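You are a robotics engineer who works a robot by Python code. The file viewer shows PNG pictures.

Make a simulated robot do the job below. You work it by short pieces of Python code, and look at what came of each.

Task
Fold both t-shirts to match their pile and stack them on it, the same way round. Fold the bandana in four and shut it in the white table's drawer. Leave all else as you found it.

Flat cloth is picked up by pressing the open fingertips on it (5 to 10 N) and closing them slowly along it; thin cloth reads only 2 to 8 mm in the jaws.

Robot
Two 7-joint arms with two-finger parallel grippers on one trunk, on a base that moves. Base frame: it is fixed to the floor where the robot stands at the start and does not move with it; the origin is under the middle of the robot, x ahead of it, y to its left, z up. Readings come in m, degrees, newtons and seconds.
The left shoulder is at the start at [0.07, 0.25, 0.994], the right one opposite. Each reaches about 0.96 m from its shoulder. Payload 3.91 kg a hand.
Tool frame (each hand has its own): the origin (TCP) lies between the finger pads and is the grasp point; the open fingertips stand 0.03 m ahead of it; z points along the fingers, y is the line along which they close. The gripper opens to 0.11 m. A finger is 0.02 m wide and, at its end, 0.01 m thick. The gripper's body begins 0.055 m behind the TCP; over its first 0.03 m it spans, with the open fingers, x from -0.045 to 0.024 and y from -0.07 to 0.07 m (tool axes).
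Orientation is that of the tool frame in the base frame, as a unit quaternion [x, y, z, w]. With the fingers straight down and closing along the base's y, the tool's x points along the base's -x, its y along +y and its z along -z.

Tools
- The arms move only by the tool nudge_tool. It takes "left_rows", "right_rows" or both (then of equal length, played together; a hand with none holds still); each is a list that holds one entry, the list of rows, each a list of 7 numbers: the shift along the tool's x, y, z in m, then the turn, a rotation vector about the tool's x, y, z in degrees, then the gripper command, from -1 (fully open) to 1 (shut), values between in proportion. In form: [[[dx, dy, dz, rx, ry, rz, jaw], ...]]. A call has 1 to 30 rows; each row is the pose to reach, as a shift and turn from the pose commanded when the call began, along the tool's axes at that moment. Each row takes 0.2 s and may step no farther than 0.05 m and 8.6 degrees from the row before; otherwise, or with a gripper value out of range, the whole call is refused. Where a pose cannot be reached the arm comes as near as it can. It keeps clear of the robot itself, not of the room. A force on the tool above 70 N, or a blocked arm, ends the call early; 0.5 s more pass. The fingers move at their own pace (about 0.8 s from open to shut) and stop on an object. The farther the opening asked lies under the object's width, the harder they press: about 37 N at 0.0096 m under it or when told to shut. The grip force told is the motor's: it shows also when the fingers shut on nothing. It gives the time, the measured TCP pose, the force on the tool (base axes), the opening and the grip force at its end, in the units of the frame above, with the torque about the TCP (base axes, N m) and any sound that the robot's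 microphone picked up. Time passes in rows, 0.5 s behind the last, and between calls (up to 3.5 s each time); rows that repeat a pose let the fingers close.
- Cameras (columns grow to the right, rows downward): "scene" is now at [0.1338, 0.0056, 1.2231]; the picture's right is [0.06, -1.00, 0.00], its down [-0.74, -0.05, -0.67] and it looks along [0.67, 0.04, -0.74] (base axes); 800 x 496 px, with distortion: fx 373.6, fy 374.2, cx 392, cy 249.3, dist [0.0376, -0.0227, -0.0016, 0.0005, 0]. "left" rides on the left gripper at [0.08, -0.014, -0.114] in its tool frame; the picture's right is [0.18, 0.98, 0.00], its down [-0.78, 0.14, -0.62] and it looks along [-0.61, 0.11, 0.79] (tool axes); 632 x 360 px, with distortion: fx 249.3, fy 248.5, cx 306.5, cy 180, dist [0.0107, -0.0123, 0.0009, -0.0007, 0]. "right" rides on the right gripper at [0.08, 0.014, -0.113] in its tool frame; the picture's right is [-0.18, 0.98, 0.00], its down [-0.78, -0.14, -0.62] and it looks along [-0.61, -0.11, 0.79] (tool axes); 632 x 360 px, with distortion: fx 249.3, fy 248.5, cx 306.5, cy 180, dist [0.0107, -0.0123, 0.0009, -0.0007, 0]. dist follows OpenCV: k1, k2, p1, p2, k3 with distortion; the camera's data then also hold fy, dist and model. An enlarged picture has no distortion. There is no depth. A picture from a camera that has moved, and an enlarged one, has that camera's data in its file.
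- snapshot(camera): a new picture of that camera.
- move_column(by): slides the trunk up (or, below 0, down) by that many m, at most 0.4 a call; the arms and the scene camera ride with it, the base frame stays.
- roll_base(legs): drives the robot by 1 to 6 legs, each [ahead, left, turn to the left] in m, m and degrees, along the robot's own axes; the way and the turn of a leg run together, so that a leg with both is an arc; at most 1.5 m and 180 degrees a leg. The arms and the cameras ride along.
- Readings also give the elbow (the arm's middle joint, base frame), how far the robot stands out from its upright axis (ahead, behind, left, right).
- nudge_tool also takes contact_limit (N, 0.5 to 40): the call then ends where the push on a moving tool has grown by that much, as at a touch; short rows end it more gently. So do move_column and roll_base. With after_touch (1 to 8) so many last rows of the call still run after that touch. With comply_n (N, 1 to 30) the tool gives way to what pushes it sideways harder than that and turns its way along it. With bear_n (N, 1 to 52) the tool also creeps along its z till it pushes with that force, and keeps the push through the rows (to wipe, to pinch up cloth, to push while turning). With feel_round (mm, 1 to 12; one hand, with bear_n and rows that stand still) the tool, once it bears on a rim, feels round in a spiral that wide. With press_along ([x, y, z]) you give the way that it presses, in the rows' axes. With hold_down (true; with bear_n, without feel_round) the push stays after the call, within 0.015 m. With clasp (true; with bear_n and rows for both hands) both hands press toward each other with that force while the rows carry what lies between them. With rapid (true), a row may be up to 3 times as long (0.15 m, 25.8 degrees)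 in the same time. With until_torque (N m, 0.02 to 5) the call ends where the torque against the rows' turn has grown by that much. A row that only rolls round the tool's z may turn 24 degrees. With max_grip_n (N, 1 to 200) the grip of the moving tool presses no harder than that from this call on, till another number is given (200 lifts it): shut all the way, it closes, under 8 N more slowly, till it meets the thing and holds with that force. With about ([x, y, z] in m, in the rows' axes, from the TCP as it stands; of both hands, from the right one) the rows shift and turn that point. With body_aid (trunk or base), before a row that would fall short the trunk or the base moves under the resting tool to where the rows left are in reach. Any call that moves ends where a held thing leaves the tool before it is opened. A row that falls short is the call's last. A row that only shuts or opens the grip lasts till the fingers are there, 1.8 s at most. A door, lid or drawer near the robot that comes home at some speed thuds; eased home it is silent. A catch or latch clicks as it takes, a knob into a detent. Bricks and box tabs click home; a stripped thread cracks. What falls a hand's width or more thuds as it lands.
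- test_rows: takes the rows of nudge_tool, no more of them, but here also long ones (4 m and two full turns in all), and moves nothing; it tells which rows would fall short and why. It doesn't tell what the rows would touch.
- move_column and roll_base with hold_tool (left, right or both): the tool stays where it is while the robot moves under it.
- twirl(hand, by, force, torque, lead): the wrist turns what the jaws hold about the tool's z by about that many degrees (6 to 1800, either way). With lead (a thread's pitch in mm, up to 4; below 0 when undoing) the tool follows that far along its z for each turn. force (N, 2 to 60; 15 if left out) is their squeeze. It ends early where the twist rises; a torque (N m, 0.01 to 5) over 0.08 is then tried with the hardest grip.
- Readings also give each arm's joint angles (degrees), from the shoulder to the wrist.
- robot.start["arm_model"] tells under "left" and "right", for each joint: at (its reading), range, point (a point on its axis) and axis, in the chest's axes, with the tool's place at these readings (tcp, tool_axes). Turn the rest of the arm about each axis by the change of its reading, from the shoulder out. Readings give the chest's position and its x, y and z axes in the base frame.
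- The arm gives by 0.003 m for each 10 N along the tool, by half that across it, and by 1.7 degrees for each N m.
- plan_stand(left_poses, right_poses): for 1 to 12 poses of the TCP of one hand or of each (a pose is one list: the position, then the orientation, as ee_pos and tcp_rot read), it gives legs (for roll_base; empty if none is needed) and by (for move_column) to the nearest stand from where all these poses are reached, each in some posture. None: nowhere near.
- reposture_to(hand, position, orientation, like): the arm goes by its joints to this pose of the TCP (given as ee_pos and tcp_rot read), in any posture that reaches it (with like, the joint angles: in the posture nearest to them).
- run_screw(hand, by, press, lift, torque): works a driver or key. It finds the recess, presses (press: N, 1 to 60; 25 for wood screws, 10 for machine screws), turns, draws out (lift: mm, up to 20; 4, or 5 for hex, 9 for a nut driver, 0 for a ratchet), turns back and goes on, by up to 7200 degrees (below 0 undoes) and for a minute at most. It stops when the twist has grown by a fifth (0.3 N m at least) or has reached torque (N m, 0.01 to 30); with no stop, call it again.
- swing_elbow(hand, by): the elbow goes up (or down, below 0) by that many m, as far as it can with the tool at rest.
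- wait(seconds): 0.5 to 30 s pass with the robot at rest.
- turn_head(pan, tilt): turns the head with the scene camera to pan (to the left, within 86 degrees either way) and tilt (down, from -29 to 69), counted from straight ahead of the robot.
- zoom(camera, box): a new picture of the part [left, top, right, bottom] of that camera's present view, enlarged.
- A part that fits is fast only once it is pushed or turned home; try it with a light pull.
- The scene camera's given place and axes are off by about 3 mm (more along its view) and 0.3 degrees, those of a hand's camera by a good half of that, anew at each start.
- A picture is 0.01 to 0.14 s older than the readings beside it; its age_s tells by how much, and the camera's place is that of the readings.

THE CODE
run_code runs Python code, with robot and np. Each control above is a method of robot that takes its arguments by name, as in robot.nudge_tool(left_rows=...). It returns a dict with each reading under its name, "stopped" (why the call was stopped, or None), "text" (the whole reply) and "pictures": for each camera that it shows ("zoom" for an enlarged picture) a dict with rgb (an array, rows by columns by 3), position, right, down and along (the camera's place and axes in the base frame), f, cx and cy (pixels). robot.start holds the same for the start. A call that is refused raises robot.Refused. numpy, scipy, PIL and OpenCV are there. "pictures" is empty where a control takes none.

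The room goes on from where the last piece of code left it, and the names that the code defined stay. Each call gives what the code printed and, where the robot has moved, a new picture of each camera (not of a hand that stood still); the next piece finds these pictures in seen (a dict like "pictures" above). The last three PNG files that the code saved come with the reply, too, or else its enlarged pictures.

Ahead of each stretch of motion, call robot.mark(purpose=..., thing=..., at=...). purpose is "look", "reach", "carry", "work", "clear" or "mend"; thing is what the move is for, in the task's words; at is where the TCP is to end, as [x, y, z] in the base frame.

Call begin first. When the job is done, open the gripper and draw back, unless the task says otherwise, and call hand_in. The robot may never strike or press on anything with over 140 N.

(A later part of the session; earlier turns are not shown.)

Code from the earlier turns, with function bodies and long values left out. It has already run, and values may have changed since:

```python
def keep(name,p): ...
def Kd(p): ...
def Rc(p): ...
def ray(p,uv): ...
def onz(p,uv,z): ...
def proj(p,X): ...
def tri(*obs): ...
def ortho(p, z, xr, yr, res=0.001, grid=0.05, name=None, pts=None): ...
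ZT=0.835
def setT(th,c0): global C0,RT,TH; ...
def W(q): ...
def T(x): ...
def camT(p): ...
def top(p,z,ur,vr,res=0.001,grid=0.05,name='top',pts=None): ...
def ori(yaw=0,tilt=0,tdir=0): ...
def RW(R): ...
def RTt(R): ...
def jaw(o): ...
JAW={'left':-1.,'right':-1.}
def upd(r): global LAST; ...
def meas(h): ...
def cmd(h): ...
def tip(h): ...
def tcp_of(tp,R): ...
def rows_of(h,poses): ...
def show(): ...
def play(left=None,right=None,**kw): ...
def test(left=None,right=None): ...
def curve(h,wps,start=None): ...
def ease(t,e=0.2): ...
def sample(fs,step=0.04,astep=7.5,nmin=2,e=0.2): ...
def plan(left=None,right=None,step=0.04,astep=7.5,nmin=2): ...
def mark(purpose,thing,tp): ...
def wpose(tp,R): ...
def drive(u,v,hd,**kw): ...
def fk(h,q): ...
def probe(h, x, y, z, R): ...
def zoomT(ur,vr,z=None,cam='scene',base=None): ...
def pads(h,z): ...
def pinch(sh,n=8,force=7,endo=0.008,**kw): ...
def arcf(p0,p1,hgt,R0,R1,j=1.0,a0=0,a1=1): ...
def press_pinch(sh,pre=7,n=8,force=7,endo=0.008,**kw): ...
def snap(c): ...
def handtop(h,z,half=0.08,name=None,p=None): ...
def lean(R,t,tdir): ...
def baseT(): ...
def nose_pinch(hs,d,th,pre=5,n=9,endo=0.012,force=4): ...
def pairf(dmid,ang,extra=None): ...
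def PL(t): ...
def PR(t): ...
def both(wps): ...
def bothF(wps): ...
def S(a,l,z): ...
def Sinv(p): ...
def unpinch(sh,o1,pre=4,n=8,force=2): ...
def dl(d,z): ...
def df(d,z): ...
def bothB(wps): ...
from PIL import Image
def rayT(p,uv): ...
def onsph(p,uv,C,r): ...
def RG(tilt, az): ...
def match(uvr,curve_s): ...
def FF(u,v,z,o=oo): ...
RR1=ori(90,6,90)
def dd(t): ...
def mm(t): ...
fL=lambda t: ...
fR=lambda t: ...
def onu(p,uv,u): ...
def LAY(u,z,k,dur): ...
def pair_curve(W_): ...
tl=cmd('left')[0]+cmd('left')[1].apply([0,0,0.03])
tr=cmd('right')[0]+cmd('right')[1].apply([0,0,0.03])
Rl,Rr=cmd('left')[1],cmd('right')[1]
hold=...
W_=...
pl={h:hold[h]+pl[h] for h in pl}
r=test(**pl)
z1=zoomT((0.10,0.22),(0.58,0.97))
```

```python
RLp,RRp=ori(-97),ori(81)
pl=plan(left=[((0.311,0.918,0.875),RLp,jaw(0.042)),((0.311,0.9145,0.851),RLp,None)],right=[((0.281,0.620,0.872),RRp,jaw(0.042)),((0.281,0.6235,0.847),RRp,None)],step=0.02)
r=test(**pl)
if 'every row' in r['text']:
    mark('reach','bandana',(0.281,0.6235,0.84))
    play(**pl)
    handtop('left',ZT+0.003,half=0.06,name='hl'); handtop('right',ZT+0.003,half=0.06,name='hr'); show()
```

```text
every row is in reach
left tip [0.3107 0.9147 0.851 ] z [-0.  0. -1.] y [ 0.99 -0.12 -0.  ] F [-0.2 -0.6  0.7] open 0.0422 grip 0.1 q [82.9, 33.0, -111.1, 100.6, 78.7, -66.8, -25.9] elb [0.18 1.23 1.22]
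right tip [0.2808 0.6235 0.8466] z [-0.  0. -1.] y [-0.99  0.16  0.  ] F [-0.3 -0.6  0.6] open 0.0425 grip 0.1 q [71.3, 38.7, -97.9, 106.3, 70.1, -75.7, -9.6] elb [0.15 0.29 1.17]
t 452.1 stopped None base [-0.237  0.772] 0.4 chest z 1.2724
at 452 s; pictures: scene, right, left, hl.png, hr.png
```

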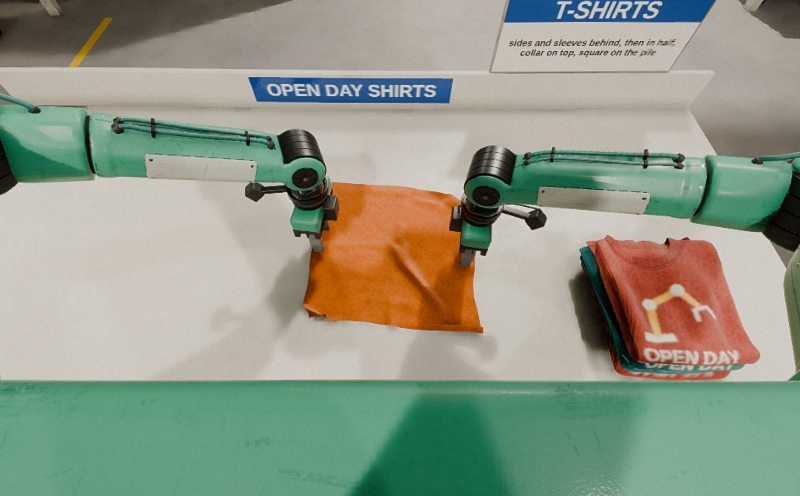

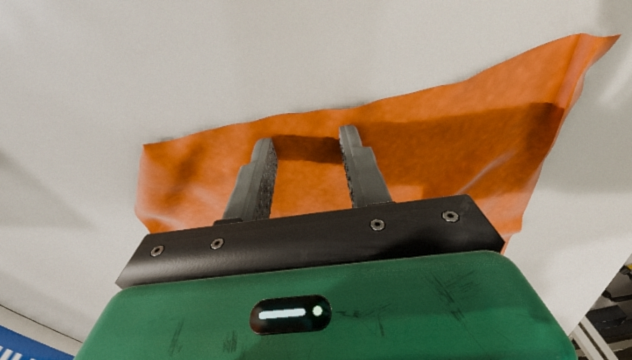

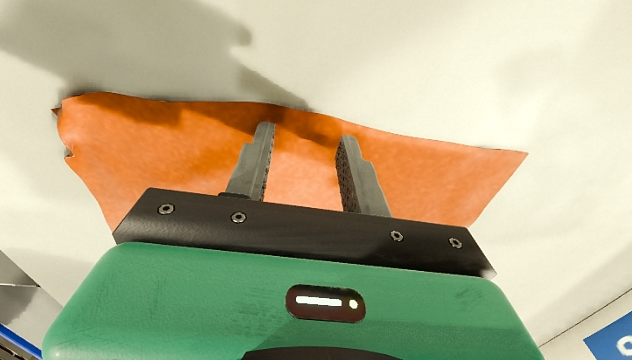

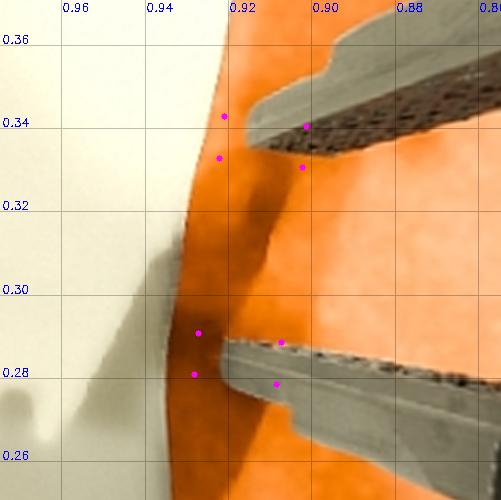

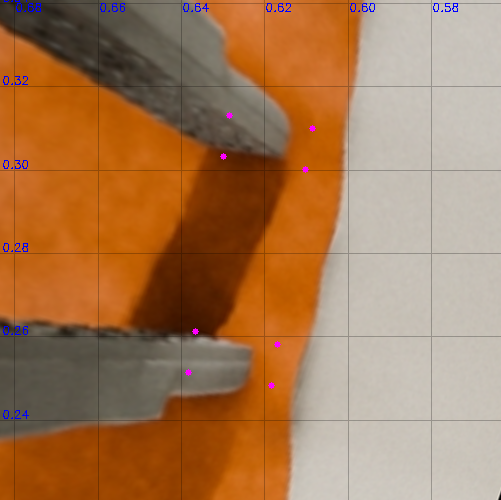

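```python
mark('work','bandana',tip('right'))
r=press_pinch({'left':(0,0),'right':(0,0)},pre=5,n=8,force=7); show()
zl=robot.zoom(camera='left',box=[220,70,400,200])['pictures']['zoom']; Image.fromarray(zl['rgb']).save('z1.png')
zr=robot.zoom(camera='right',box=[220,70,400,200])['pictures']['zoom']; Image.fromarray(zr['rgb']).save('z2.png')
```

```text
left tip [0.3117 0.9138 0.8432] z [ 0.01  0.   -1.  ] y [ 0.99 -0.12  0.01] F [-1.4  0.5  9.6] open 0.002 grip 37.3 q [81.5, 32.8, -110.5, 99.8, 77.2, -66.6, -26.0] elb [0.18 1.23 1.21]
right tip [0.2809 0.6241 0.8406] z [-0.  0. -1.] y [-0.99  0.16  0.  ] F [-0.  -0.7  4.4] open 0.0017 grip 37.3 q [70.4, 38.3, -97.6, 105.6, 69.3, -75.7, -9.7] elb [0.15 0.29 1.16]
t 475.9 stopped None base [-0.237  0.772] 0.4 chest z 1.2726
at 476 s; pictures: scene, right, left, z1.png, z2.png
```

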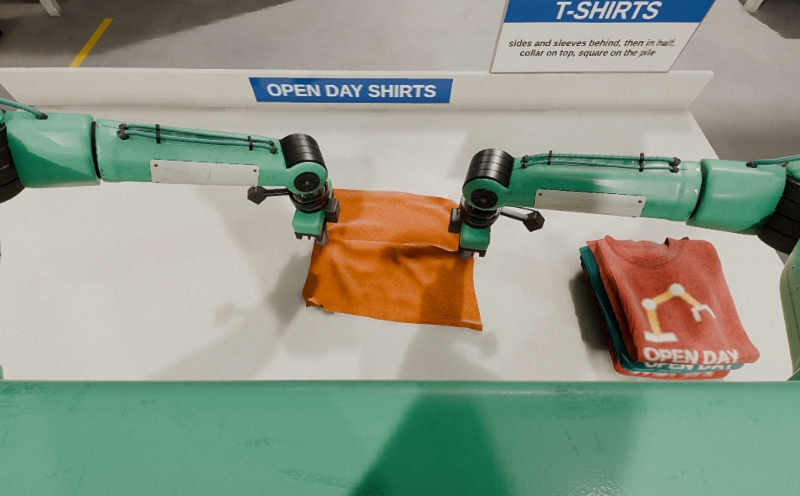

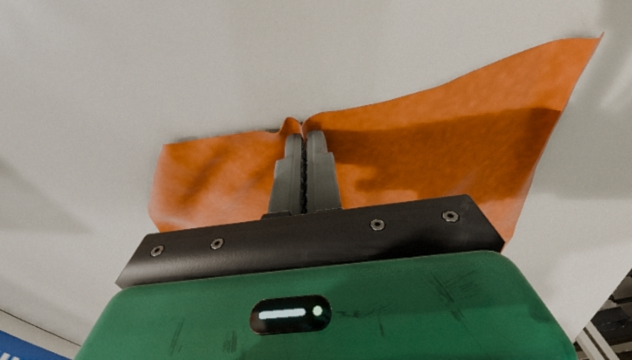

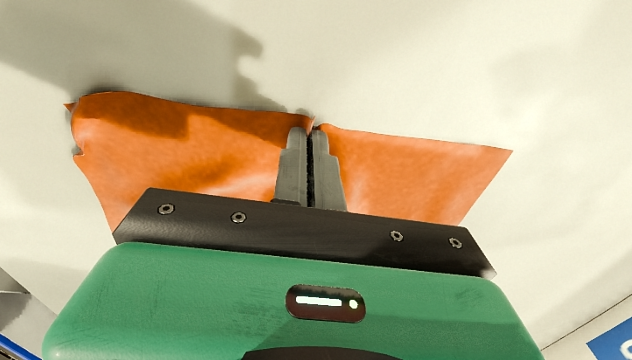

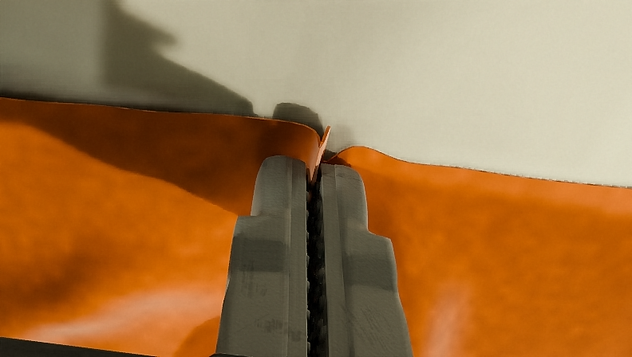

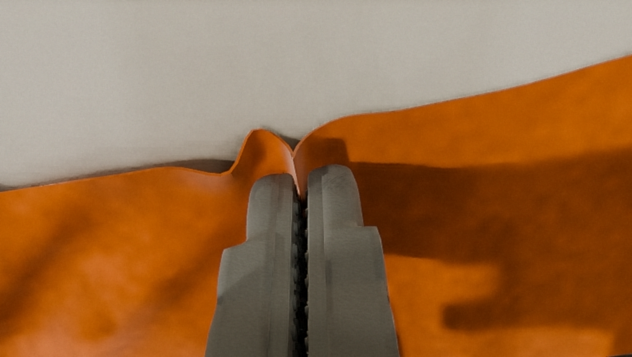

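```python
vc=0.775; hb=0.151
W_=[(([0.312,0.915,0.87],RLp,1.0),([0.283,0.622,0.867],RRp,1.0)),
    (([0.335,0.921,0.96],ori(-94),1.0),([0.318,0.623,0.956],ori(85),1.0)),
    (([0.39,vc+hb,1.0485],ori(-90),1.0),([0.39,vc-hb,1.045],ori(90),1.0))]
pl=plan(**pair_curve(W_),step=0.022,astep=6); print(len(pl['left']))
r=test(**pl)
if 'every row' in r['text']:
    mark('work','bandana',W_[-1][1][0])
    play(**pl); show()
    zs=robot.zoom(camera='scene',box=[270,60,510,260])['pictures']['zoom']; Image.fromarray(zs['rgb']).save('z1.png')
```

```text
15
every row is in reach
left tip [0.3908 0.9261 1.047 ] z [-0. -0. -1.] y [ 1.   -0.01 -0.  ] F [ 0.  -3.5  0.4] open 0.002 grip 36.9 q [97.2, 33.5, -100.4, 93.1, 95.7, -83.2, -31.9] elb [0.18 1.23 1.31]
right tip [0.3905 0.6228 1.0438] z [ 0. -0. -1.] y [-1.    0.01 -0.  ] F [-0.1  2.2  0.1] open 0.0017 grip 36.3 q [87.6, 34.7, -87.4, 93.9, 87.9, -91.2, -30.2] elb [0.18 0.31 1.26]
t 479.5 stopped None base [-0.237  0.772] 0.4 chest z 1.2715
at 480 s; pictures: scene, right, left, z1.png
```

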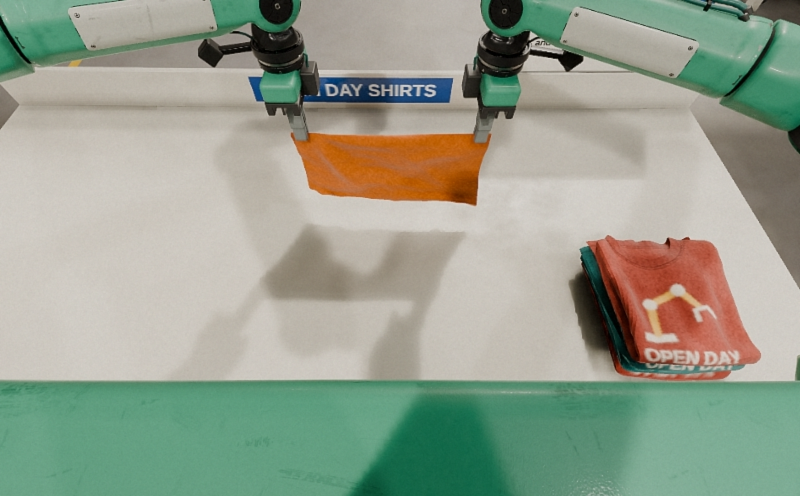

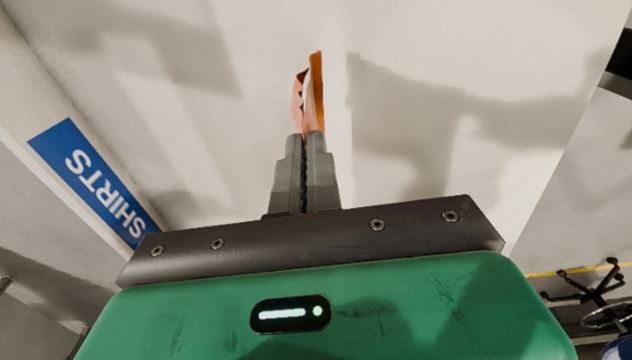

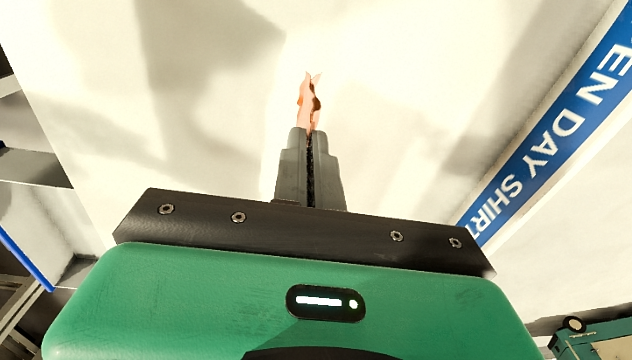

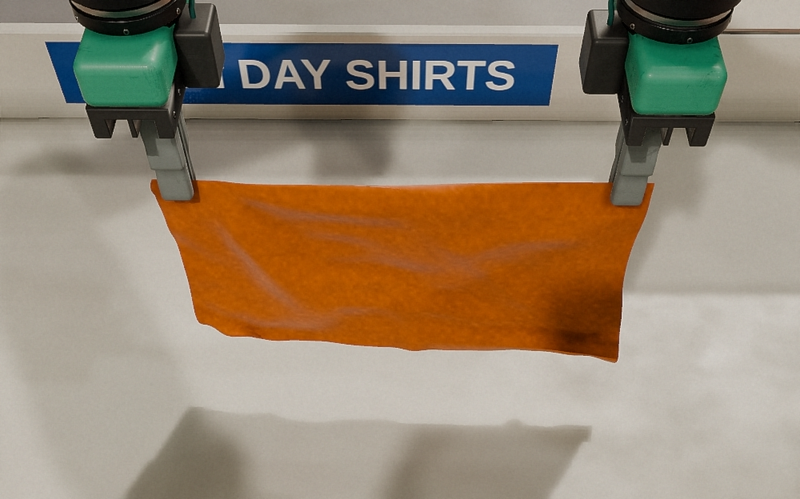

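```python
zl=robot.zoom(camera='left',box=[250,55,380,145])['pictures']['zoom']; Image.fromarray(zl['rgb']).save('z1.png')
zr=robot.zoom(camera='right',box=[240,40,390,145])['pictures']['zoom']; Image.fromarray(zr['rgb']).save('z2.png')
for uv in[(198,322),(232,336),(415,351),(617,362)]: print(onu(zs,uv,0.39).round(3),onu(zs,uv,0.38).round(3))
```

```text
[0.39  0.943 0.91 ] [0.38  0.94  0.922]
[0.39  0.918 0.893] [0.38  0.915 0.905]
[0.39  0.769 0.875] [0.38  0.769 0.887]
[0.39  0.599 0.862] [0.38  0.603 0.874]
at 481 s; pictures: z1.png, z2.png
```

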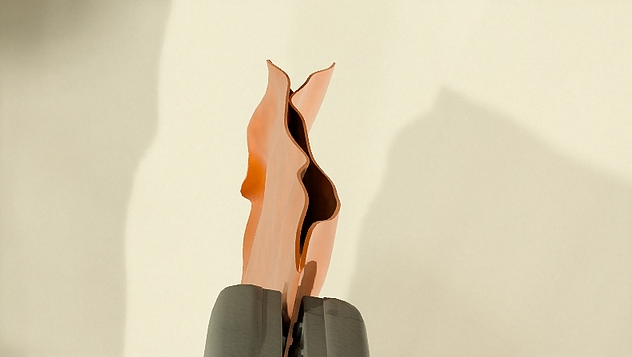

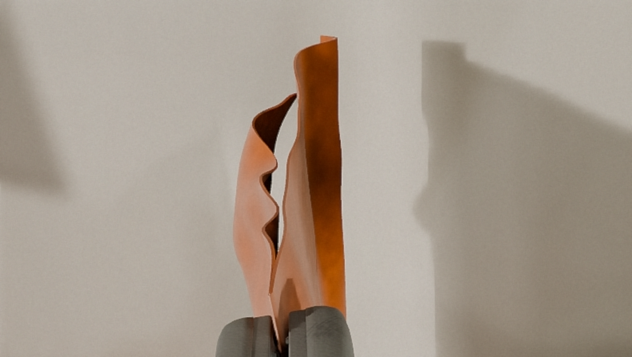

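```python
X,e=tri((zs,(617,361)),(zr,(337,38))); print('near right',T(X).round(3),e)
for q in[(198,322),(215,328),(232,336)]:
    X,e=tri((zs,q),(zl,(268,60))); print('near left',T(X).round(3),e)
def onv(p,uv,v):
    o,d=rayT(p,uv); return o+d*(v-o[1])/d[1]
for v in(0.60,0.605,0.61,0.615,0.62): print('far right',onv(zr,(296,94),v).round(3),'near right',onv(zr,(337,38),v).round(3))
for v in(0.93,0.935,0.94,0.945): print('far left',onv(zl,(334,63),v).round(3),'near left',onv(zl,(268,60),v).round(3))
```

```text
near right [0.371 0.603 0.885] [0.0025, 0.0025]
near left [0.384 0.939 0.919] [0.0021, 0.0021]
near left [0.386 0.931 0.905] [0.0021, 0.0021]
near left [0.389 0.924 0.889] [0.006, 0.006]
far right [0.383 0.6   0.95 ] near right [0.37  0.6   0.892]
far right [0.384 0.605 0.929] near right [0.369 0.605 0.866]
far right [0.385 0.61  0.908] near right [0.369 0.61  0.84 ]
far right [0.385 0.615 0.887] near right [0.368 0.615 0.814]
far right [0.386 0.62  0.866] near right [0.368 0.62  0.788]
far left [0.405 0.93  0.882] near left [0.386 0.93  0.892]
far left [0.403 0.935 0.902] near left [0.385 0.935 0.912]
far left [0.402 0.94  0.923] near left [0.385 0.94  0.932]
far left [0.4   0.945 0.943] near left [0.384 0.945 0.951]
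at 481 s; pictures: none, as the robot has not moved
```

```python
def BB(u,z,t,j=1.0,h=0.1505): return (([u,vc+h,z+0.0035],ori(-90,t,0),j),([u,vc-h,z],ori(90,t,0),j))
W_=[BB(0.378,1.012,3),BB(0.335,0.96,14),BB(0.275,0.905,28),BB(0.225,0.866,38),BB(0.195,0.850,42,h=0.15)]
pl=plan(**pair_curve(W_),step=0.022,astep=5); print(len(pl['left']))
r=test(**pl)
if 'every row' in r['text']:
    mark('work','bandana',W_[-1][1][0])
    play(**pl); show()
    top(zoomT((0.12,0.45),(0.55,1.0)),ZT+0.004,(0.1,0.45),(0.55,1.0),res=0.0006,name='top')
```

```text
18
every row is in reach
left tip [0.1941 0.9246 0.8542] z [ 0.66  0.   -0.75] y [ 0.75 -0.01  0.66] F [ 0.2 -1.8  0.1] open 0.002 grip 36.7 q [70.5, 37.7, -123.8, 133.3, 5.7, -87.5, 25.5] elb [0.14 1.26 1.15]
right tip [0.1933 0.625  0.8502] z [ 0.66  0.01 -0.75] y [-0.75 -0.01 -0.66] F [-0.7  1.8 -0.8] open 0.0017 grip 36.8 q [58.4, 42.7, -111.4, 133.2, 1.6, -87.7, 15.5] elb [0.1  0.27 1.11]
t 484.7 stopped None base [-0.237  0.772] 0.4 chest z 1.2724
at 485 s; pictures: scene, right, left, top.png
```

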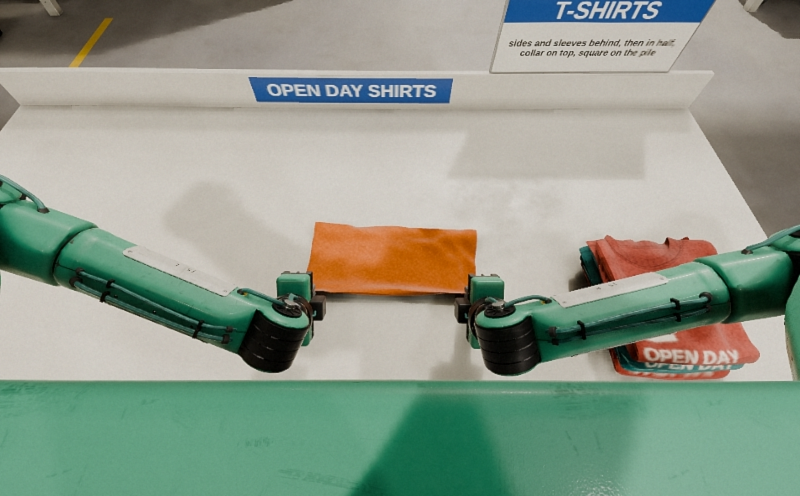

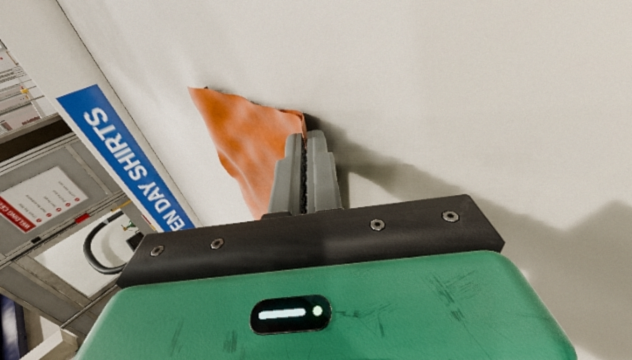

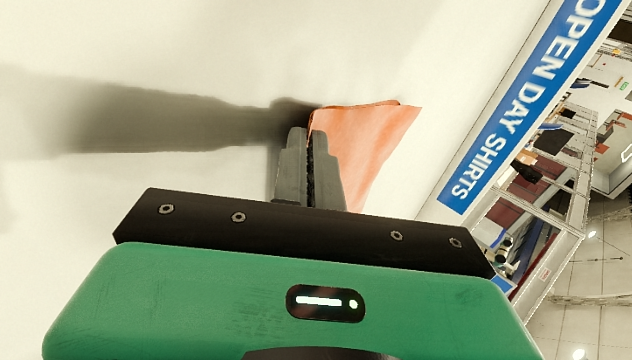

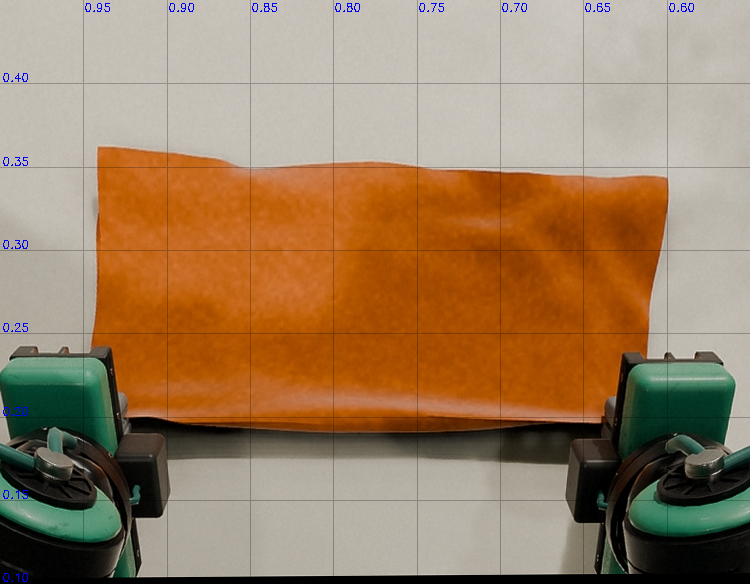

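```python
zl=robot.zoom(camera='left',box=[295,85,435,165])['pictures']['zoom']; Image.fromarray(zl['rgb']).save('z1.png')
zr=robot.zoom(camera='right',box=[175,70,325,160])['pictures']['zoom']; Image.fromarray(zr['rgb']).save('z2.png')
zs=robot.zoom(camera='scene',box=[300,205,490,305])['pictures']['zoom']; Image.fromarray(zs['rgb']).save('z3.png')
```

```text
at 485 s; pictures: z1.png, z2.png, z3.png
```

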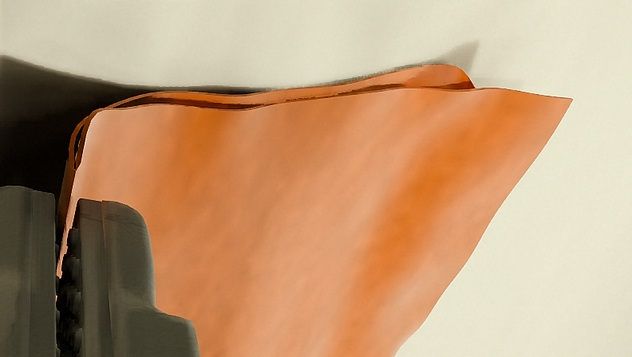

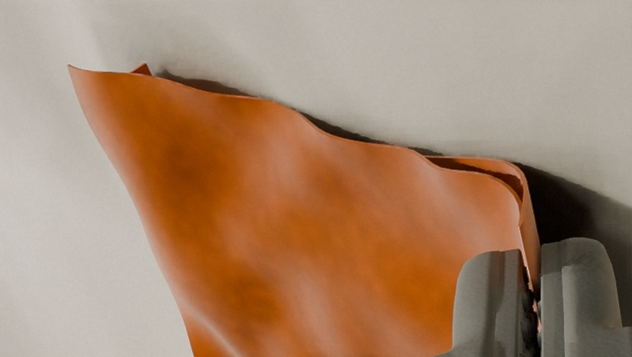

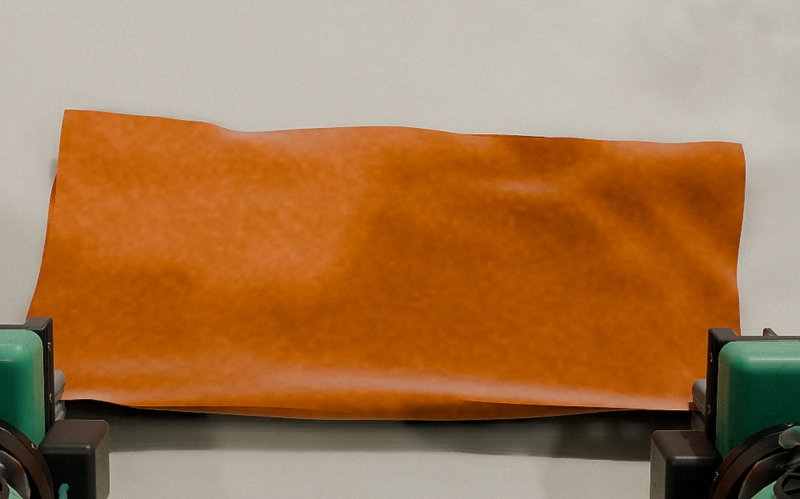

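```python
for nm,p,uv in[('L upper',zl,(572,98)),('L lower',zl,(474,88)),('L lower b',zl,(445,66)),('R upper',zr,(68,65)),('R lower',zr,(146,64))]:
    print(nm,[onz(camT(p),uv,z).round(3) for z in(0.838,0.845,0.852)])
X,e=tri((zs,(65,110)),(zl,(572,98))); print(T(X).round(3),e)
X,e=tri((zs,(743,143)),(zr,(68,65))); print(T(X).round(3),e)
```

```text
L upper [array([0.401, 0.915, 0.838]), array([0.382, 0.921, 0.845]), array([0.363, 0.926, 0.852])]
L lower [array([0.34 , 0.926, 0.838]), array([0.325, 0.931, 0.845]), array([0.309, 0.935, 0.852])]
L lower b [array([0.322, 0.933, 0.838]), array([0.308, 0.937, 0.845]), array([0.293, 0.942, 0.852])]
R upper [array([0.367, 0.607, 0.838]), array([0.349, 0.603, 0.845]), array([0.331, 0.599, 0.852])]
R lower [array([0.322, 0.603, 0.838]), array([0.307, 0.599, 0.845]), array([0.292, 0.595, 0.852])]
[0.345 0.933 0.86 ] [0.0024, 0.0024]
[0.337 0.601 0.849] [0.0007, 0.0007]
at 485 s; pictures: none, as the robot has not moved
```

```python
mark('work','bandana',tip('right')+[-0.085,0,0])
b=baseT(); print(b)
upd(robot.roll_base(legs=[[-0.085,0.0,0.0]])); show()
zl=robot.zoom(camera='left',box=[295,85,435,165])['pictures']['zoom']; Image.fromarray(zl['rgb']).save('z1.png')
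zr=robot.zoom(camera='right',box=[175,70,325,160])['pictures']['zoom']; Image.fromarray(zr['rgb']).save('z2.png')
zs=robot.zoom(camera='scene',box=[300,205,490,305])['pictures']['zoom']; Image.fromarray(zs['rgb']).save('z3.png')
```

```text
(np.float64(-0.23746264919960505), np.float64(0.7717542421231679), np.float64(0.40000000000000036))
left tip [0.11   0.9241 0.8539] z [ 0.66  0.   -0.75] y [ 0.75 -0.    0.66] F [-0.1 -2.1 -0.3] open 0.002 grip 36.9 q [70.5, 37.7, -123.8, 133.2, 5.7, -87.4, 25.5] elb [0.05 1.26 1.15]
right tip [0.1088 0.6243 0.8501] z [ 0.66  0.01 -0.75] y [-0.75 -0.   -0.66] F [-0.7  1.7 -1. ] open 0.0017 grip 36.8 q [58.5, 42.7, -111.4, 133.1, 1.7, -87.7, 15.4] elb [0.01 0.27 1.11]
t 486.5 stopped None base [-0.318  0.772] 0.5 chest z 1.2724
at 486 s; pictures: scene, right, left, z1.png, z2.png, z3.png
```

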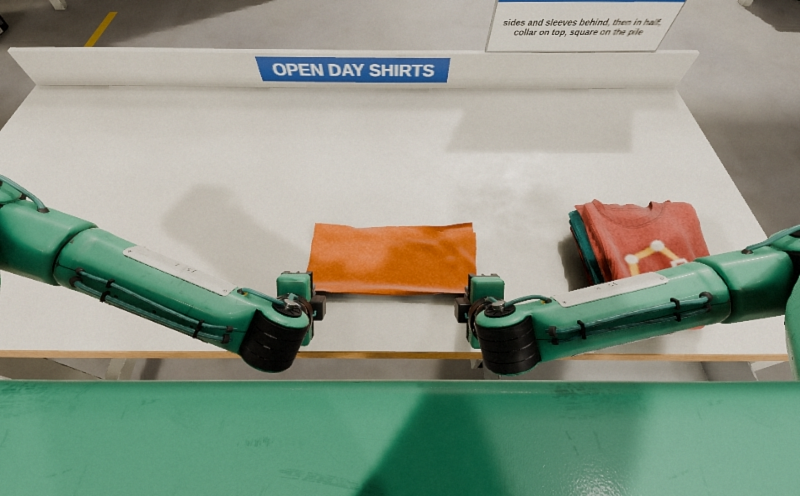

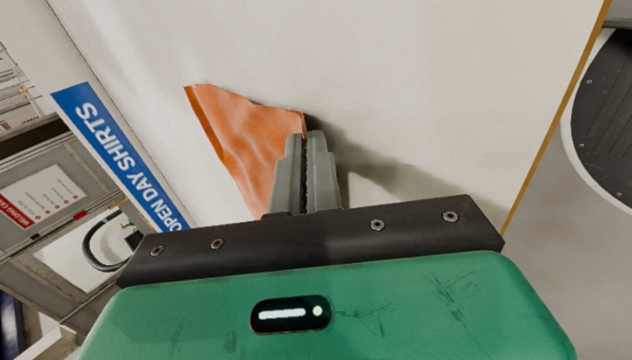

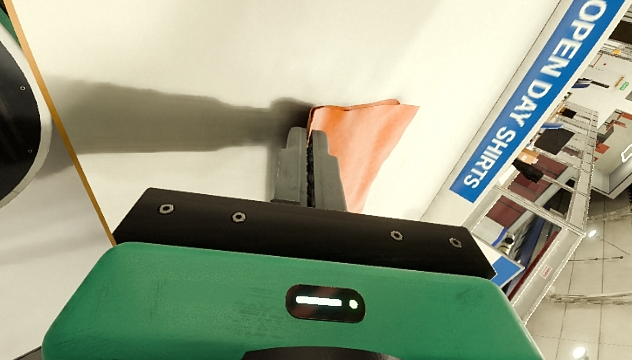

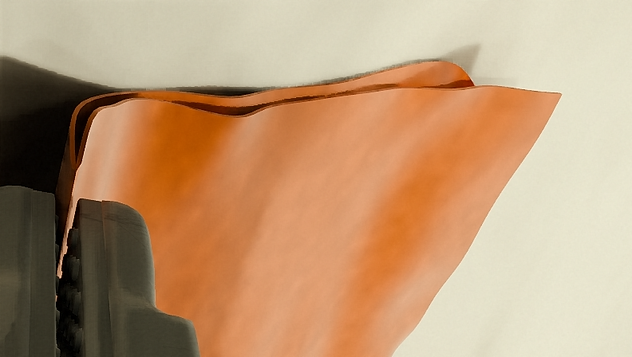

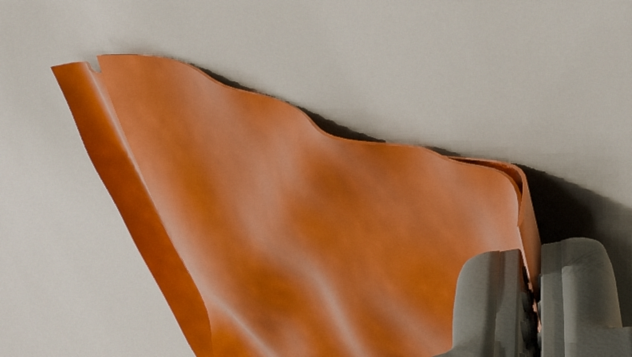

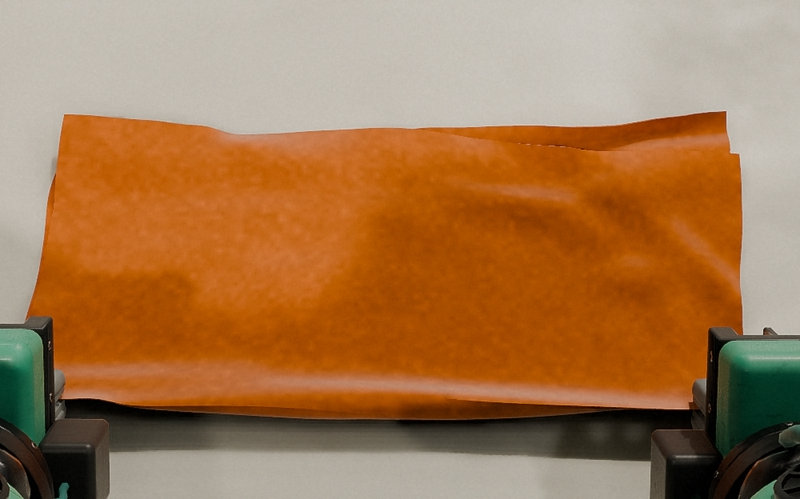

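```python
tl=cmd('left')[0]+cmd('left')[1].apply([0,0,0.03]); tr=cmd('right')[0]+cmd('right')[1].apply([0,0,0.03])
Rl,Rr=cmd('left')[1],cmd('right')[1]
hold=dict(left=[(cmd('left')[0],Rl,jaw(o)) for o in(0.014,0.02,0.022)],right=[(cmd('right')[0],Rr,jaw(o)) for o in(0.014,0.02,0.022)])
JAW['left']=jaw(0.022); JAW['right']=jaw(0.022)
RF,RN=ori(-180,4,180),ori(0,13,0)
for sp in (0.135,0.125,0.118,0.11):
    W_=[((tl+[-0.026,0.003,0.006],ori(-90,36,0),jaw(0.022)),(tr+[-0.026,-0.003,0.006],ori(90,36,0),jaw(0.022))),
        ((tl+[-0.042,0.01,0.035],ori(-92,24,0),jaw(0.026)),(tr+[-0.042,-0.01,0.035],ori(88,26,0),jaw(0.026))),
        (([0.17,0.90,0.92],ori(-135,5,0),jaw(0.04)),([0.085,0.67,0.915],ori(45,16,0),jaw(0.04))),
        (([0.112+sp,0.772,0.895],RF,jaw(0.046)),([0.112,0.772,0.89],RN,jaw(0.046)))]
    pl=plan(**pair_curve(W_),step=0.028,astep=7); print(sp,len(pl['left']))
    pl={h:hold[h]+pl[h] for h in pl}
    r=test(**pl)
```

```text
0.135 21
every row is in reach
0.125 21
every row is in reach
0.118 21
every row is in reach
0.11 21
every row is in reach
at 486 s; pictures: scene
```

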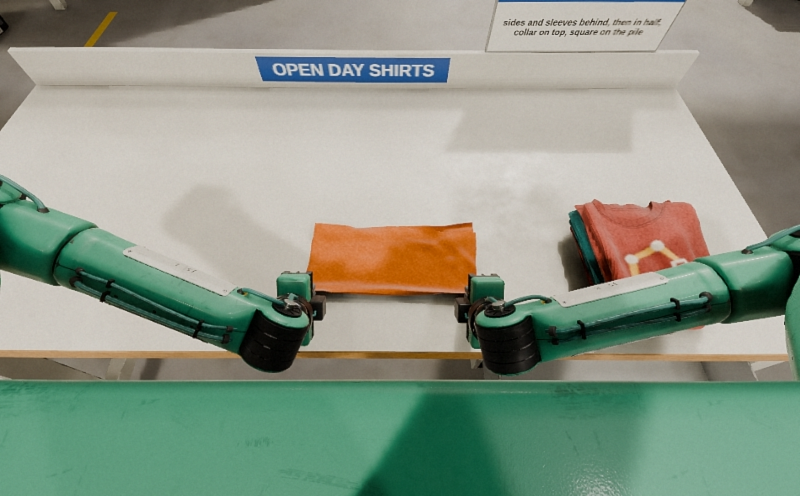

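```python
sp=0.138
W_[-1]=(([0.112+sp,0.772,0.895],RF,jaw(0.046)),([0.112,0.772,0.89],RN,jaw(0.046)))
pl=plan(**pair_curve(W_),step=0.028,astep=7)
pl={h:hold[h]+pl[h] for h in pl}
mark('reach','bandana',W_[-1][1][0])
play(**pl); show()
top(zoomT((0.05,0.33),(0.55,1.0)),ZT+0.004,(0.03,0.35),(0.55,1.0),res=0.0006,name='top')
handtop('left',ZT+0.005,half=0.19,name='hl'); handtop('right',ZT+0.005,half=0.19,name='hr')
```

```text
left tip [0.2496 0.7719 0.8951] z [-0.07  0.   -1.  ] y [-0. -1. -0.] F [ 0.  -0.4  0.1] open 0.0456 grip 0.0 q [89.4, 12.4, -112.7, 86.3, 94.9, -68.5, -108.1] elb [0.15 1.09 1.26]
right tip [0.1111 0.7715 0.8903] z [ 0.23 -0.   -0.97] y [ 0.  1. -0.] F [-0.5 -0.6  0. ] open 0.0456 grip 0.0 q [48.5, 19.1, -77.2, 118.8, 40.1, -105.1, 87.0] elb [0.05 0.41 1.02]
t 491.8 stopped None base [-0.318  0.772] 0.5 chest z 1.2718
at 492 s; pictures: scene, right, left, top.png, hl.png, hr.png
```

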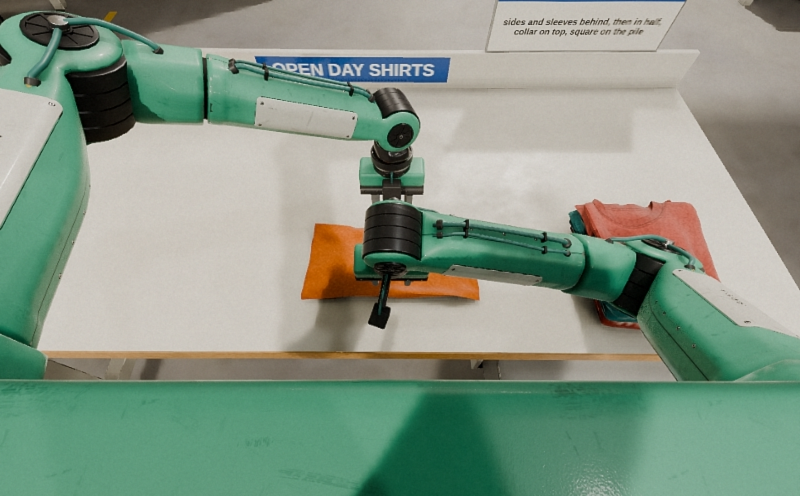

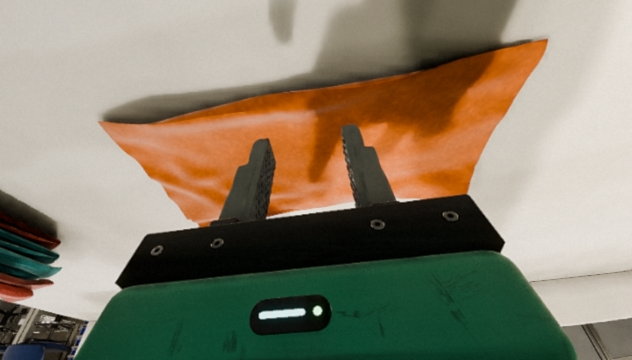

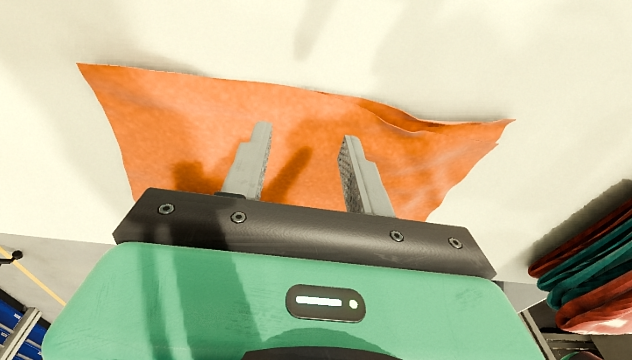

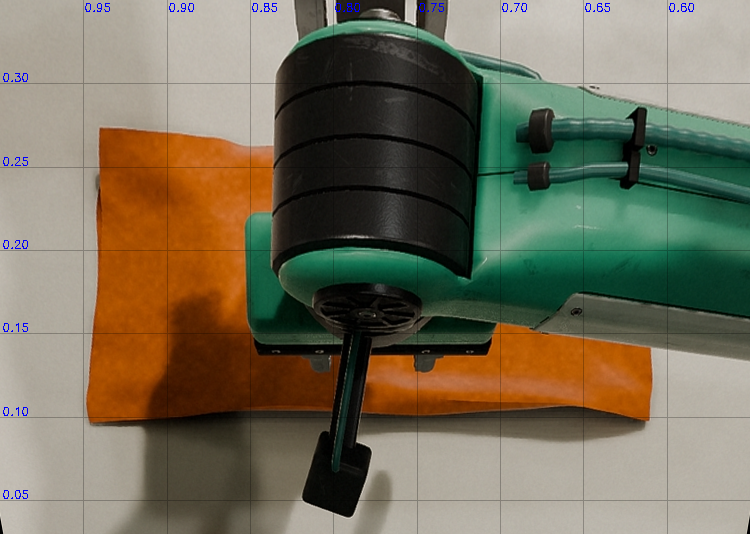

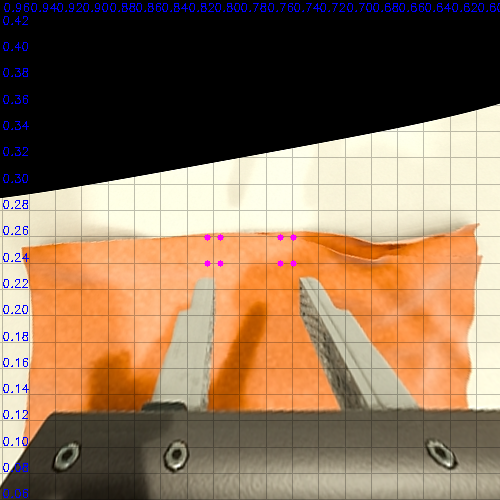

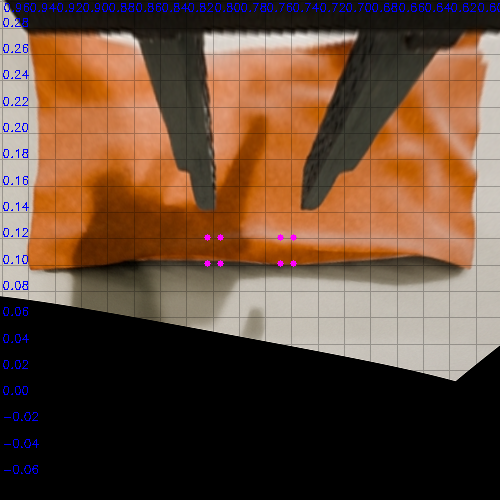

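```python
mark('reach','bandana',tip('right'))
upd(robot.swing_elbow(hand='right',by=0.16)); show()
zl=robot.zoom(camera='left',box=[170,55,450,165])['pictures']['zoom']; Image.fromarray(zl['rgb']).save('z1.png')
z2=zoomT((0.0,0.33),(0.17,0.47),z=0.92); Image.fromarray(z2['rgb']).save('z2.png')
```

```text
left tip [0.2496 0.772  0.8953] z [-0.07  0.   -1.  ] y [ 0. -1. -0.] F [ 0.  -0.4  0.1] open 0.0456 grip 0.1 q [89.3, 12.4, -112.7, 86.3, 94.8, -68.4, -107.9] elb [0.15 1.09 1.26]
right tip [0.1112 0.7716 0.89  ] z [ 0.23 -0.   -0.97] y [ 0.  1. -0.] F [-0.3 -0.1 -0.2] open 0.0456 grip 0.2 q [77.1, 18.5, -105.5, 118.9, 56.4, -82.8, 106.3] elb [0.13 0.42 1.18]
t 493.3 stopped None base [-0.318  0.772] 0.5 chest z 1.2732
at 493 s; pictures: scene, z1.png, z2.png
```

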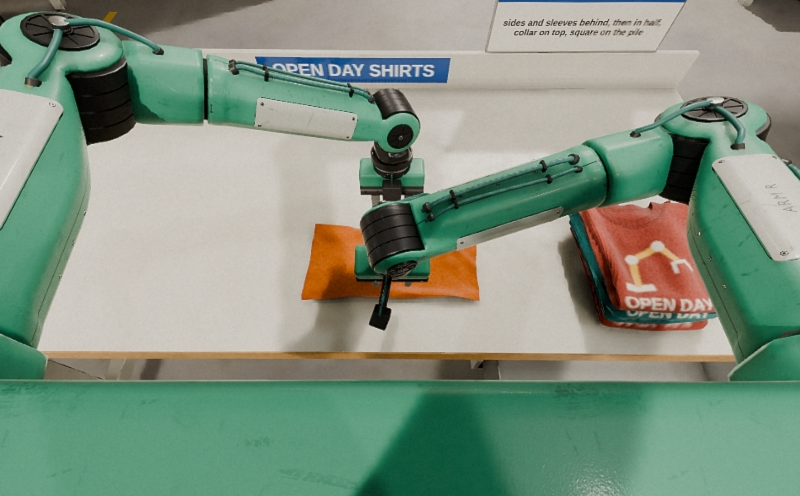

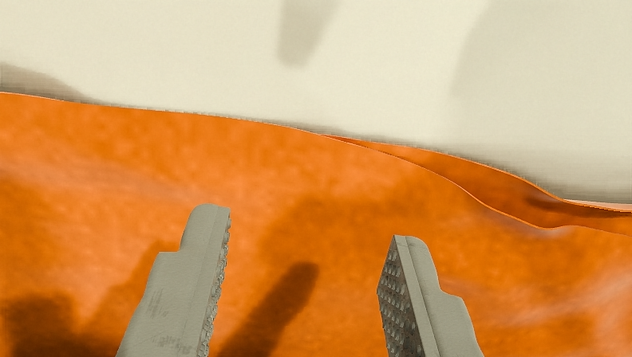

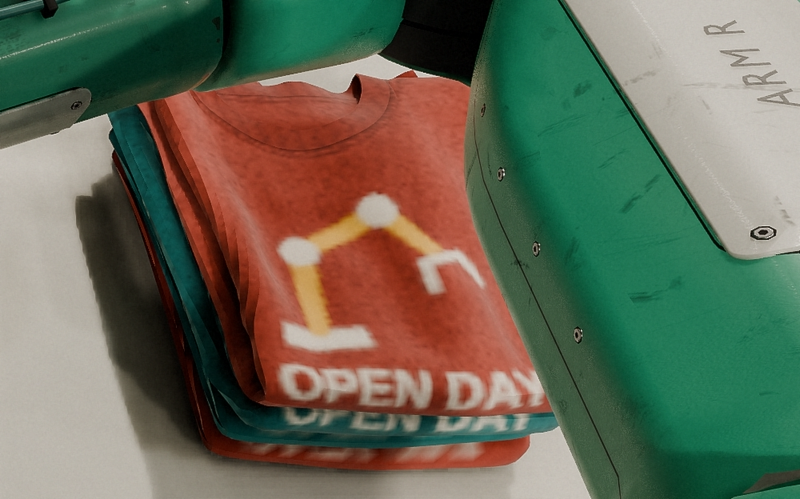

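```python
pl=plan(left=[((0.237,0.773,0.872),RF,jaw(0.052)),((0.236,0.773,0.853),RF,None)],right=[((0.116,0.774,0.87),RN,jaw(0.052)),((0.117,0.774,0.852),RN,None)],step=0.015)
mark('reach','bandana',(0.117,0.774,0.842))
play(**pl); show()
handtop('left',ZT+0.005,half=0.06,name='hl'); handtop('right',ZT+0.005,half=0.06,name='hr')
```

```text
left tip [0.2361 0.7724 0.8531] z [-0.07 -0.01 -1.  ] y [-0.   -1.    0.01] F [ 0.2 -0.5  0.2] open 0.0517 grip 0.0 q [85.6, 12.2, -114.3, 86.4, 90.7, -65.2, -106.2] elb [0.14 1.09 1.24]
right tip [0.1171 0.7737 0.8521] z [ 0.23  0.   -0.97] y [0. 1. 0.] F [-0.1 -0.2  0.1] open 0.0517 grip 0.1 q [73.6, 18.0, -107.4, 115.0, 52.7, -80.3, 105.0] elb [0.12 0.42 1.16]
t 494.6 stopped None base [-0.318  0.772] 0.5 chest z 1.2732
at 495 s; pictures: scene, right, left, hl.png, hr.png
```

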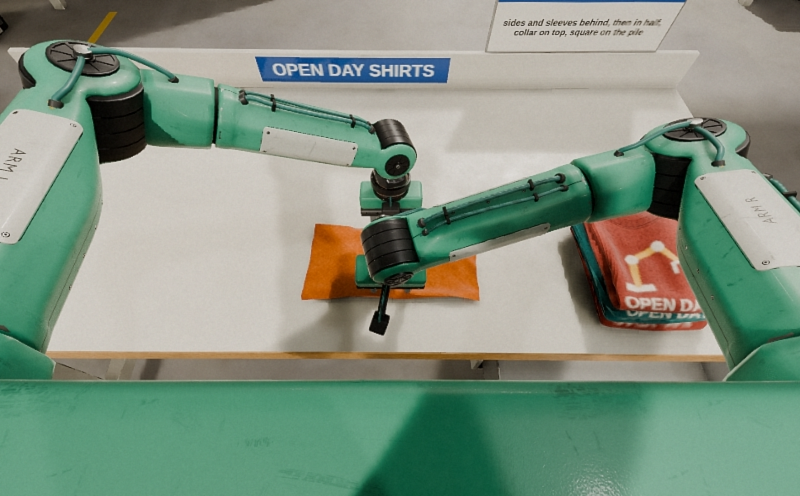

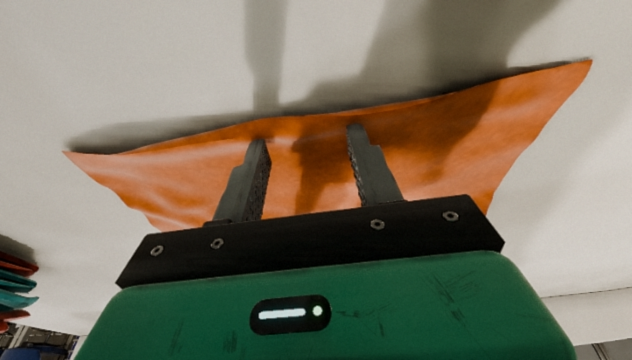

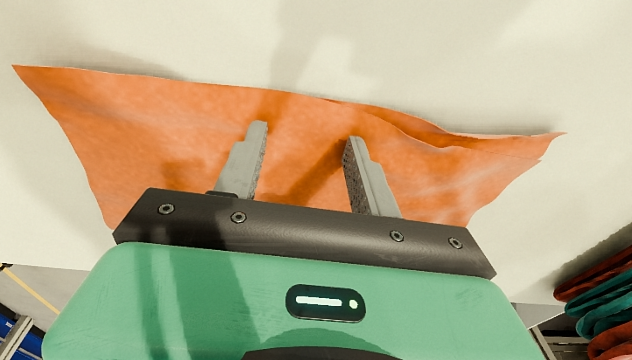

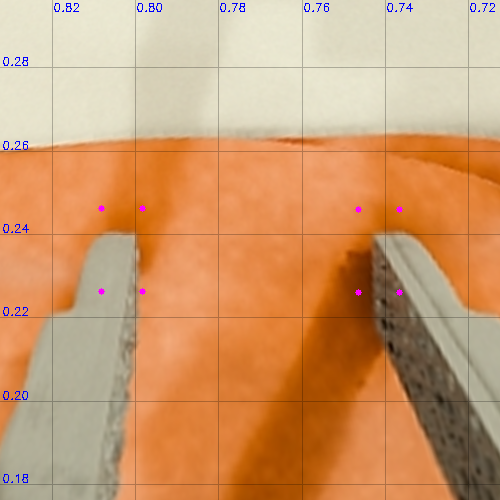

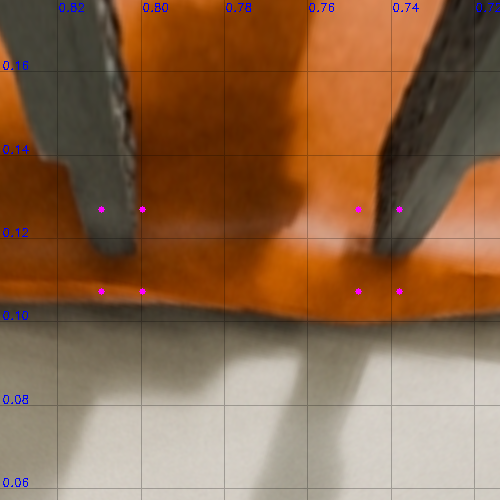

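```python
mark('work','bandana',tip('right'))
r=press_pinch({'left':(0,0),'right':(0,0)},pre=5,n=10,force=8); show()
zl=robot.zoom(camera='left',box=[220,70,400,200])['pictures']['zoom']; Image.fromarray(zl['rgb']).save('z1.png')
zr=robot.zoom(camera='right',box=[220,70,400,200])['pictures']['zoom']; Image.fromarray(zr['rgb']).save('z2.png')
```

```text
left tip [0.235  0.7716 0.8446] z [-0.07 -0.01 -1.  ] y [-0.   -1.    0.01] F [-1.  -0.5  8. ] open 0.0065 grip 9.9 q [84.1, 12.2, -113.7, 85.6, 89.6, -65.3, -106.5] elb [0.14 1.09 1.23]
right tip [0.1207 0.7749 0.8431] z [ 0.23  0.   -0.97] y [-0.  1.  0.] F [-0.5 -0.8  8.2] open 0.0024 grip 23.6 q [72.1, 18.1, -107.0, 113.5, 51.5, -79.8, 103.6] elb [0.12 0.42 1.15]
t 519.3 stopped None base [-0.318  0.772] 0.5 chest z 1.2732
at 519 s; pictures: scene, right, left, z1.png, z2.png
```

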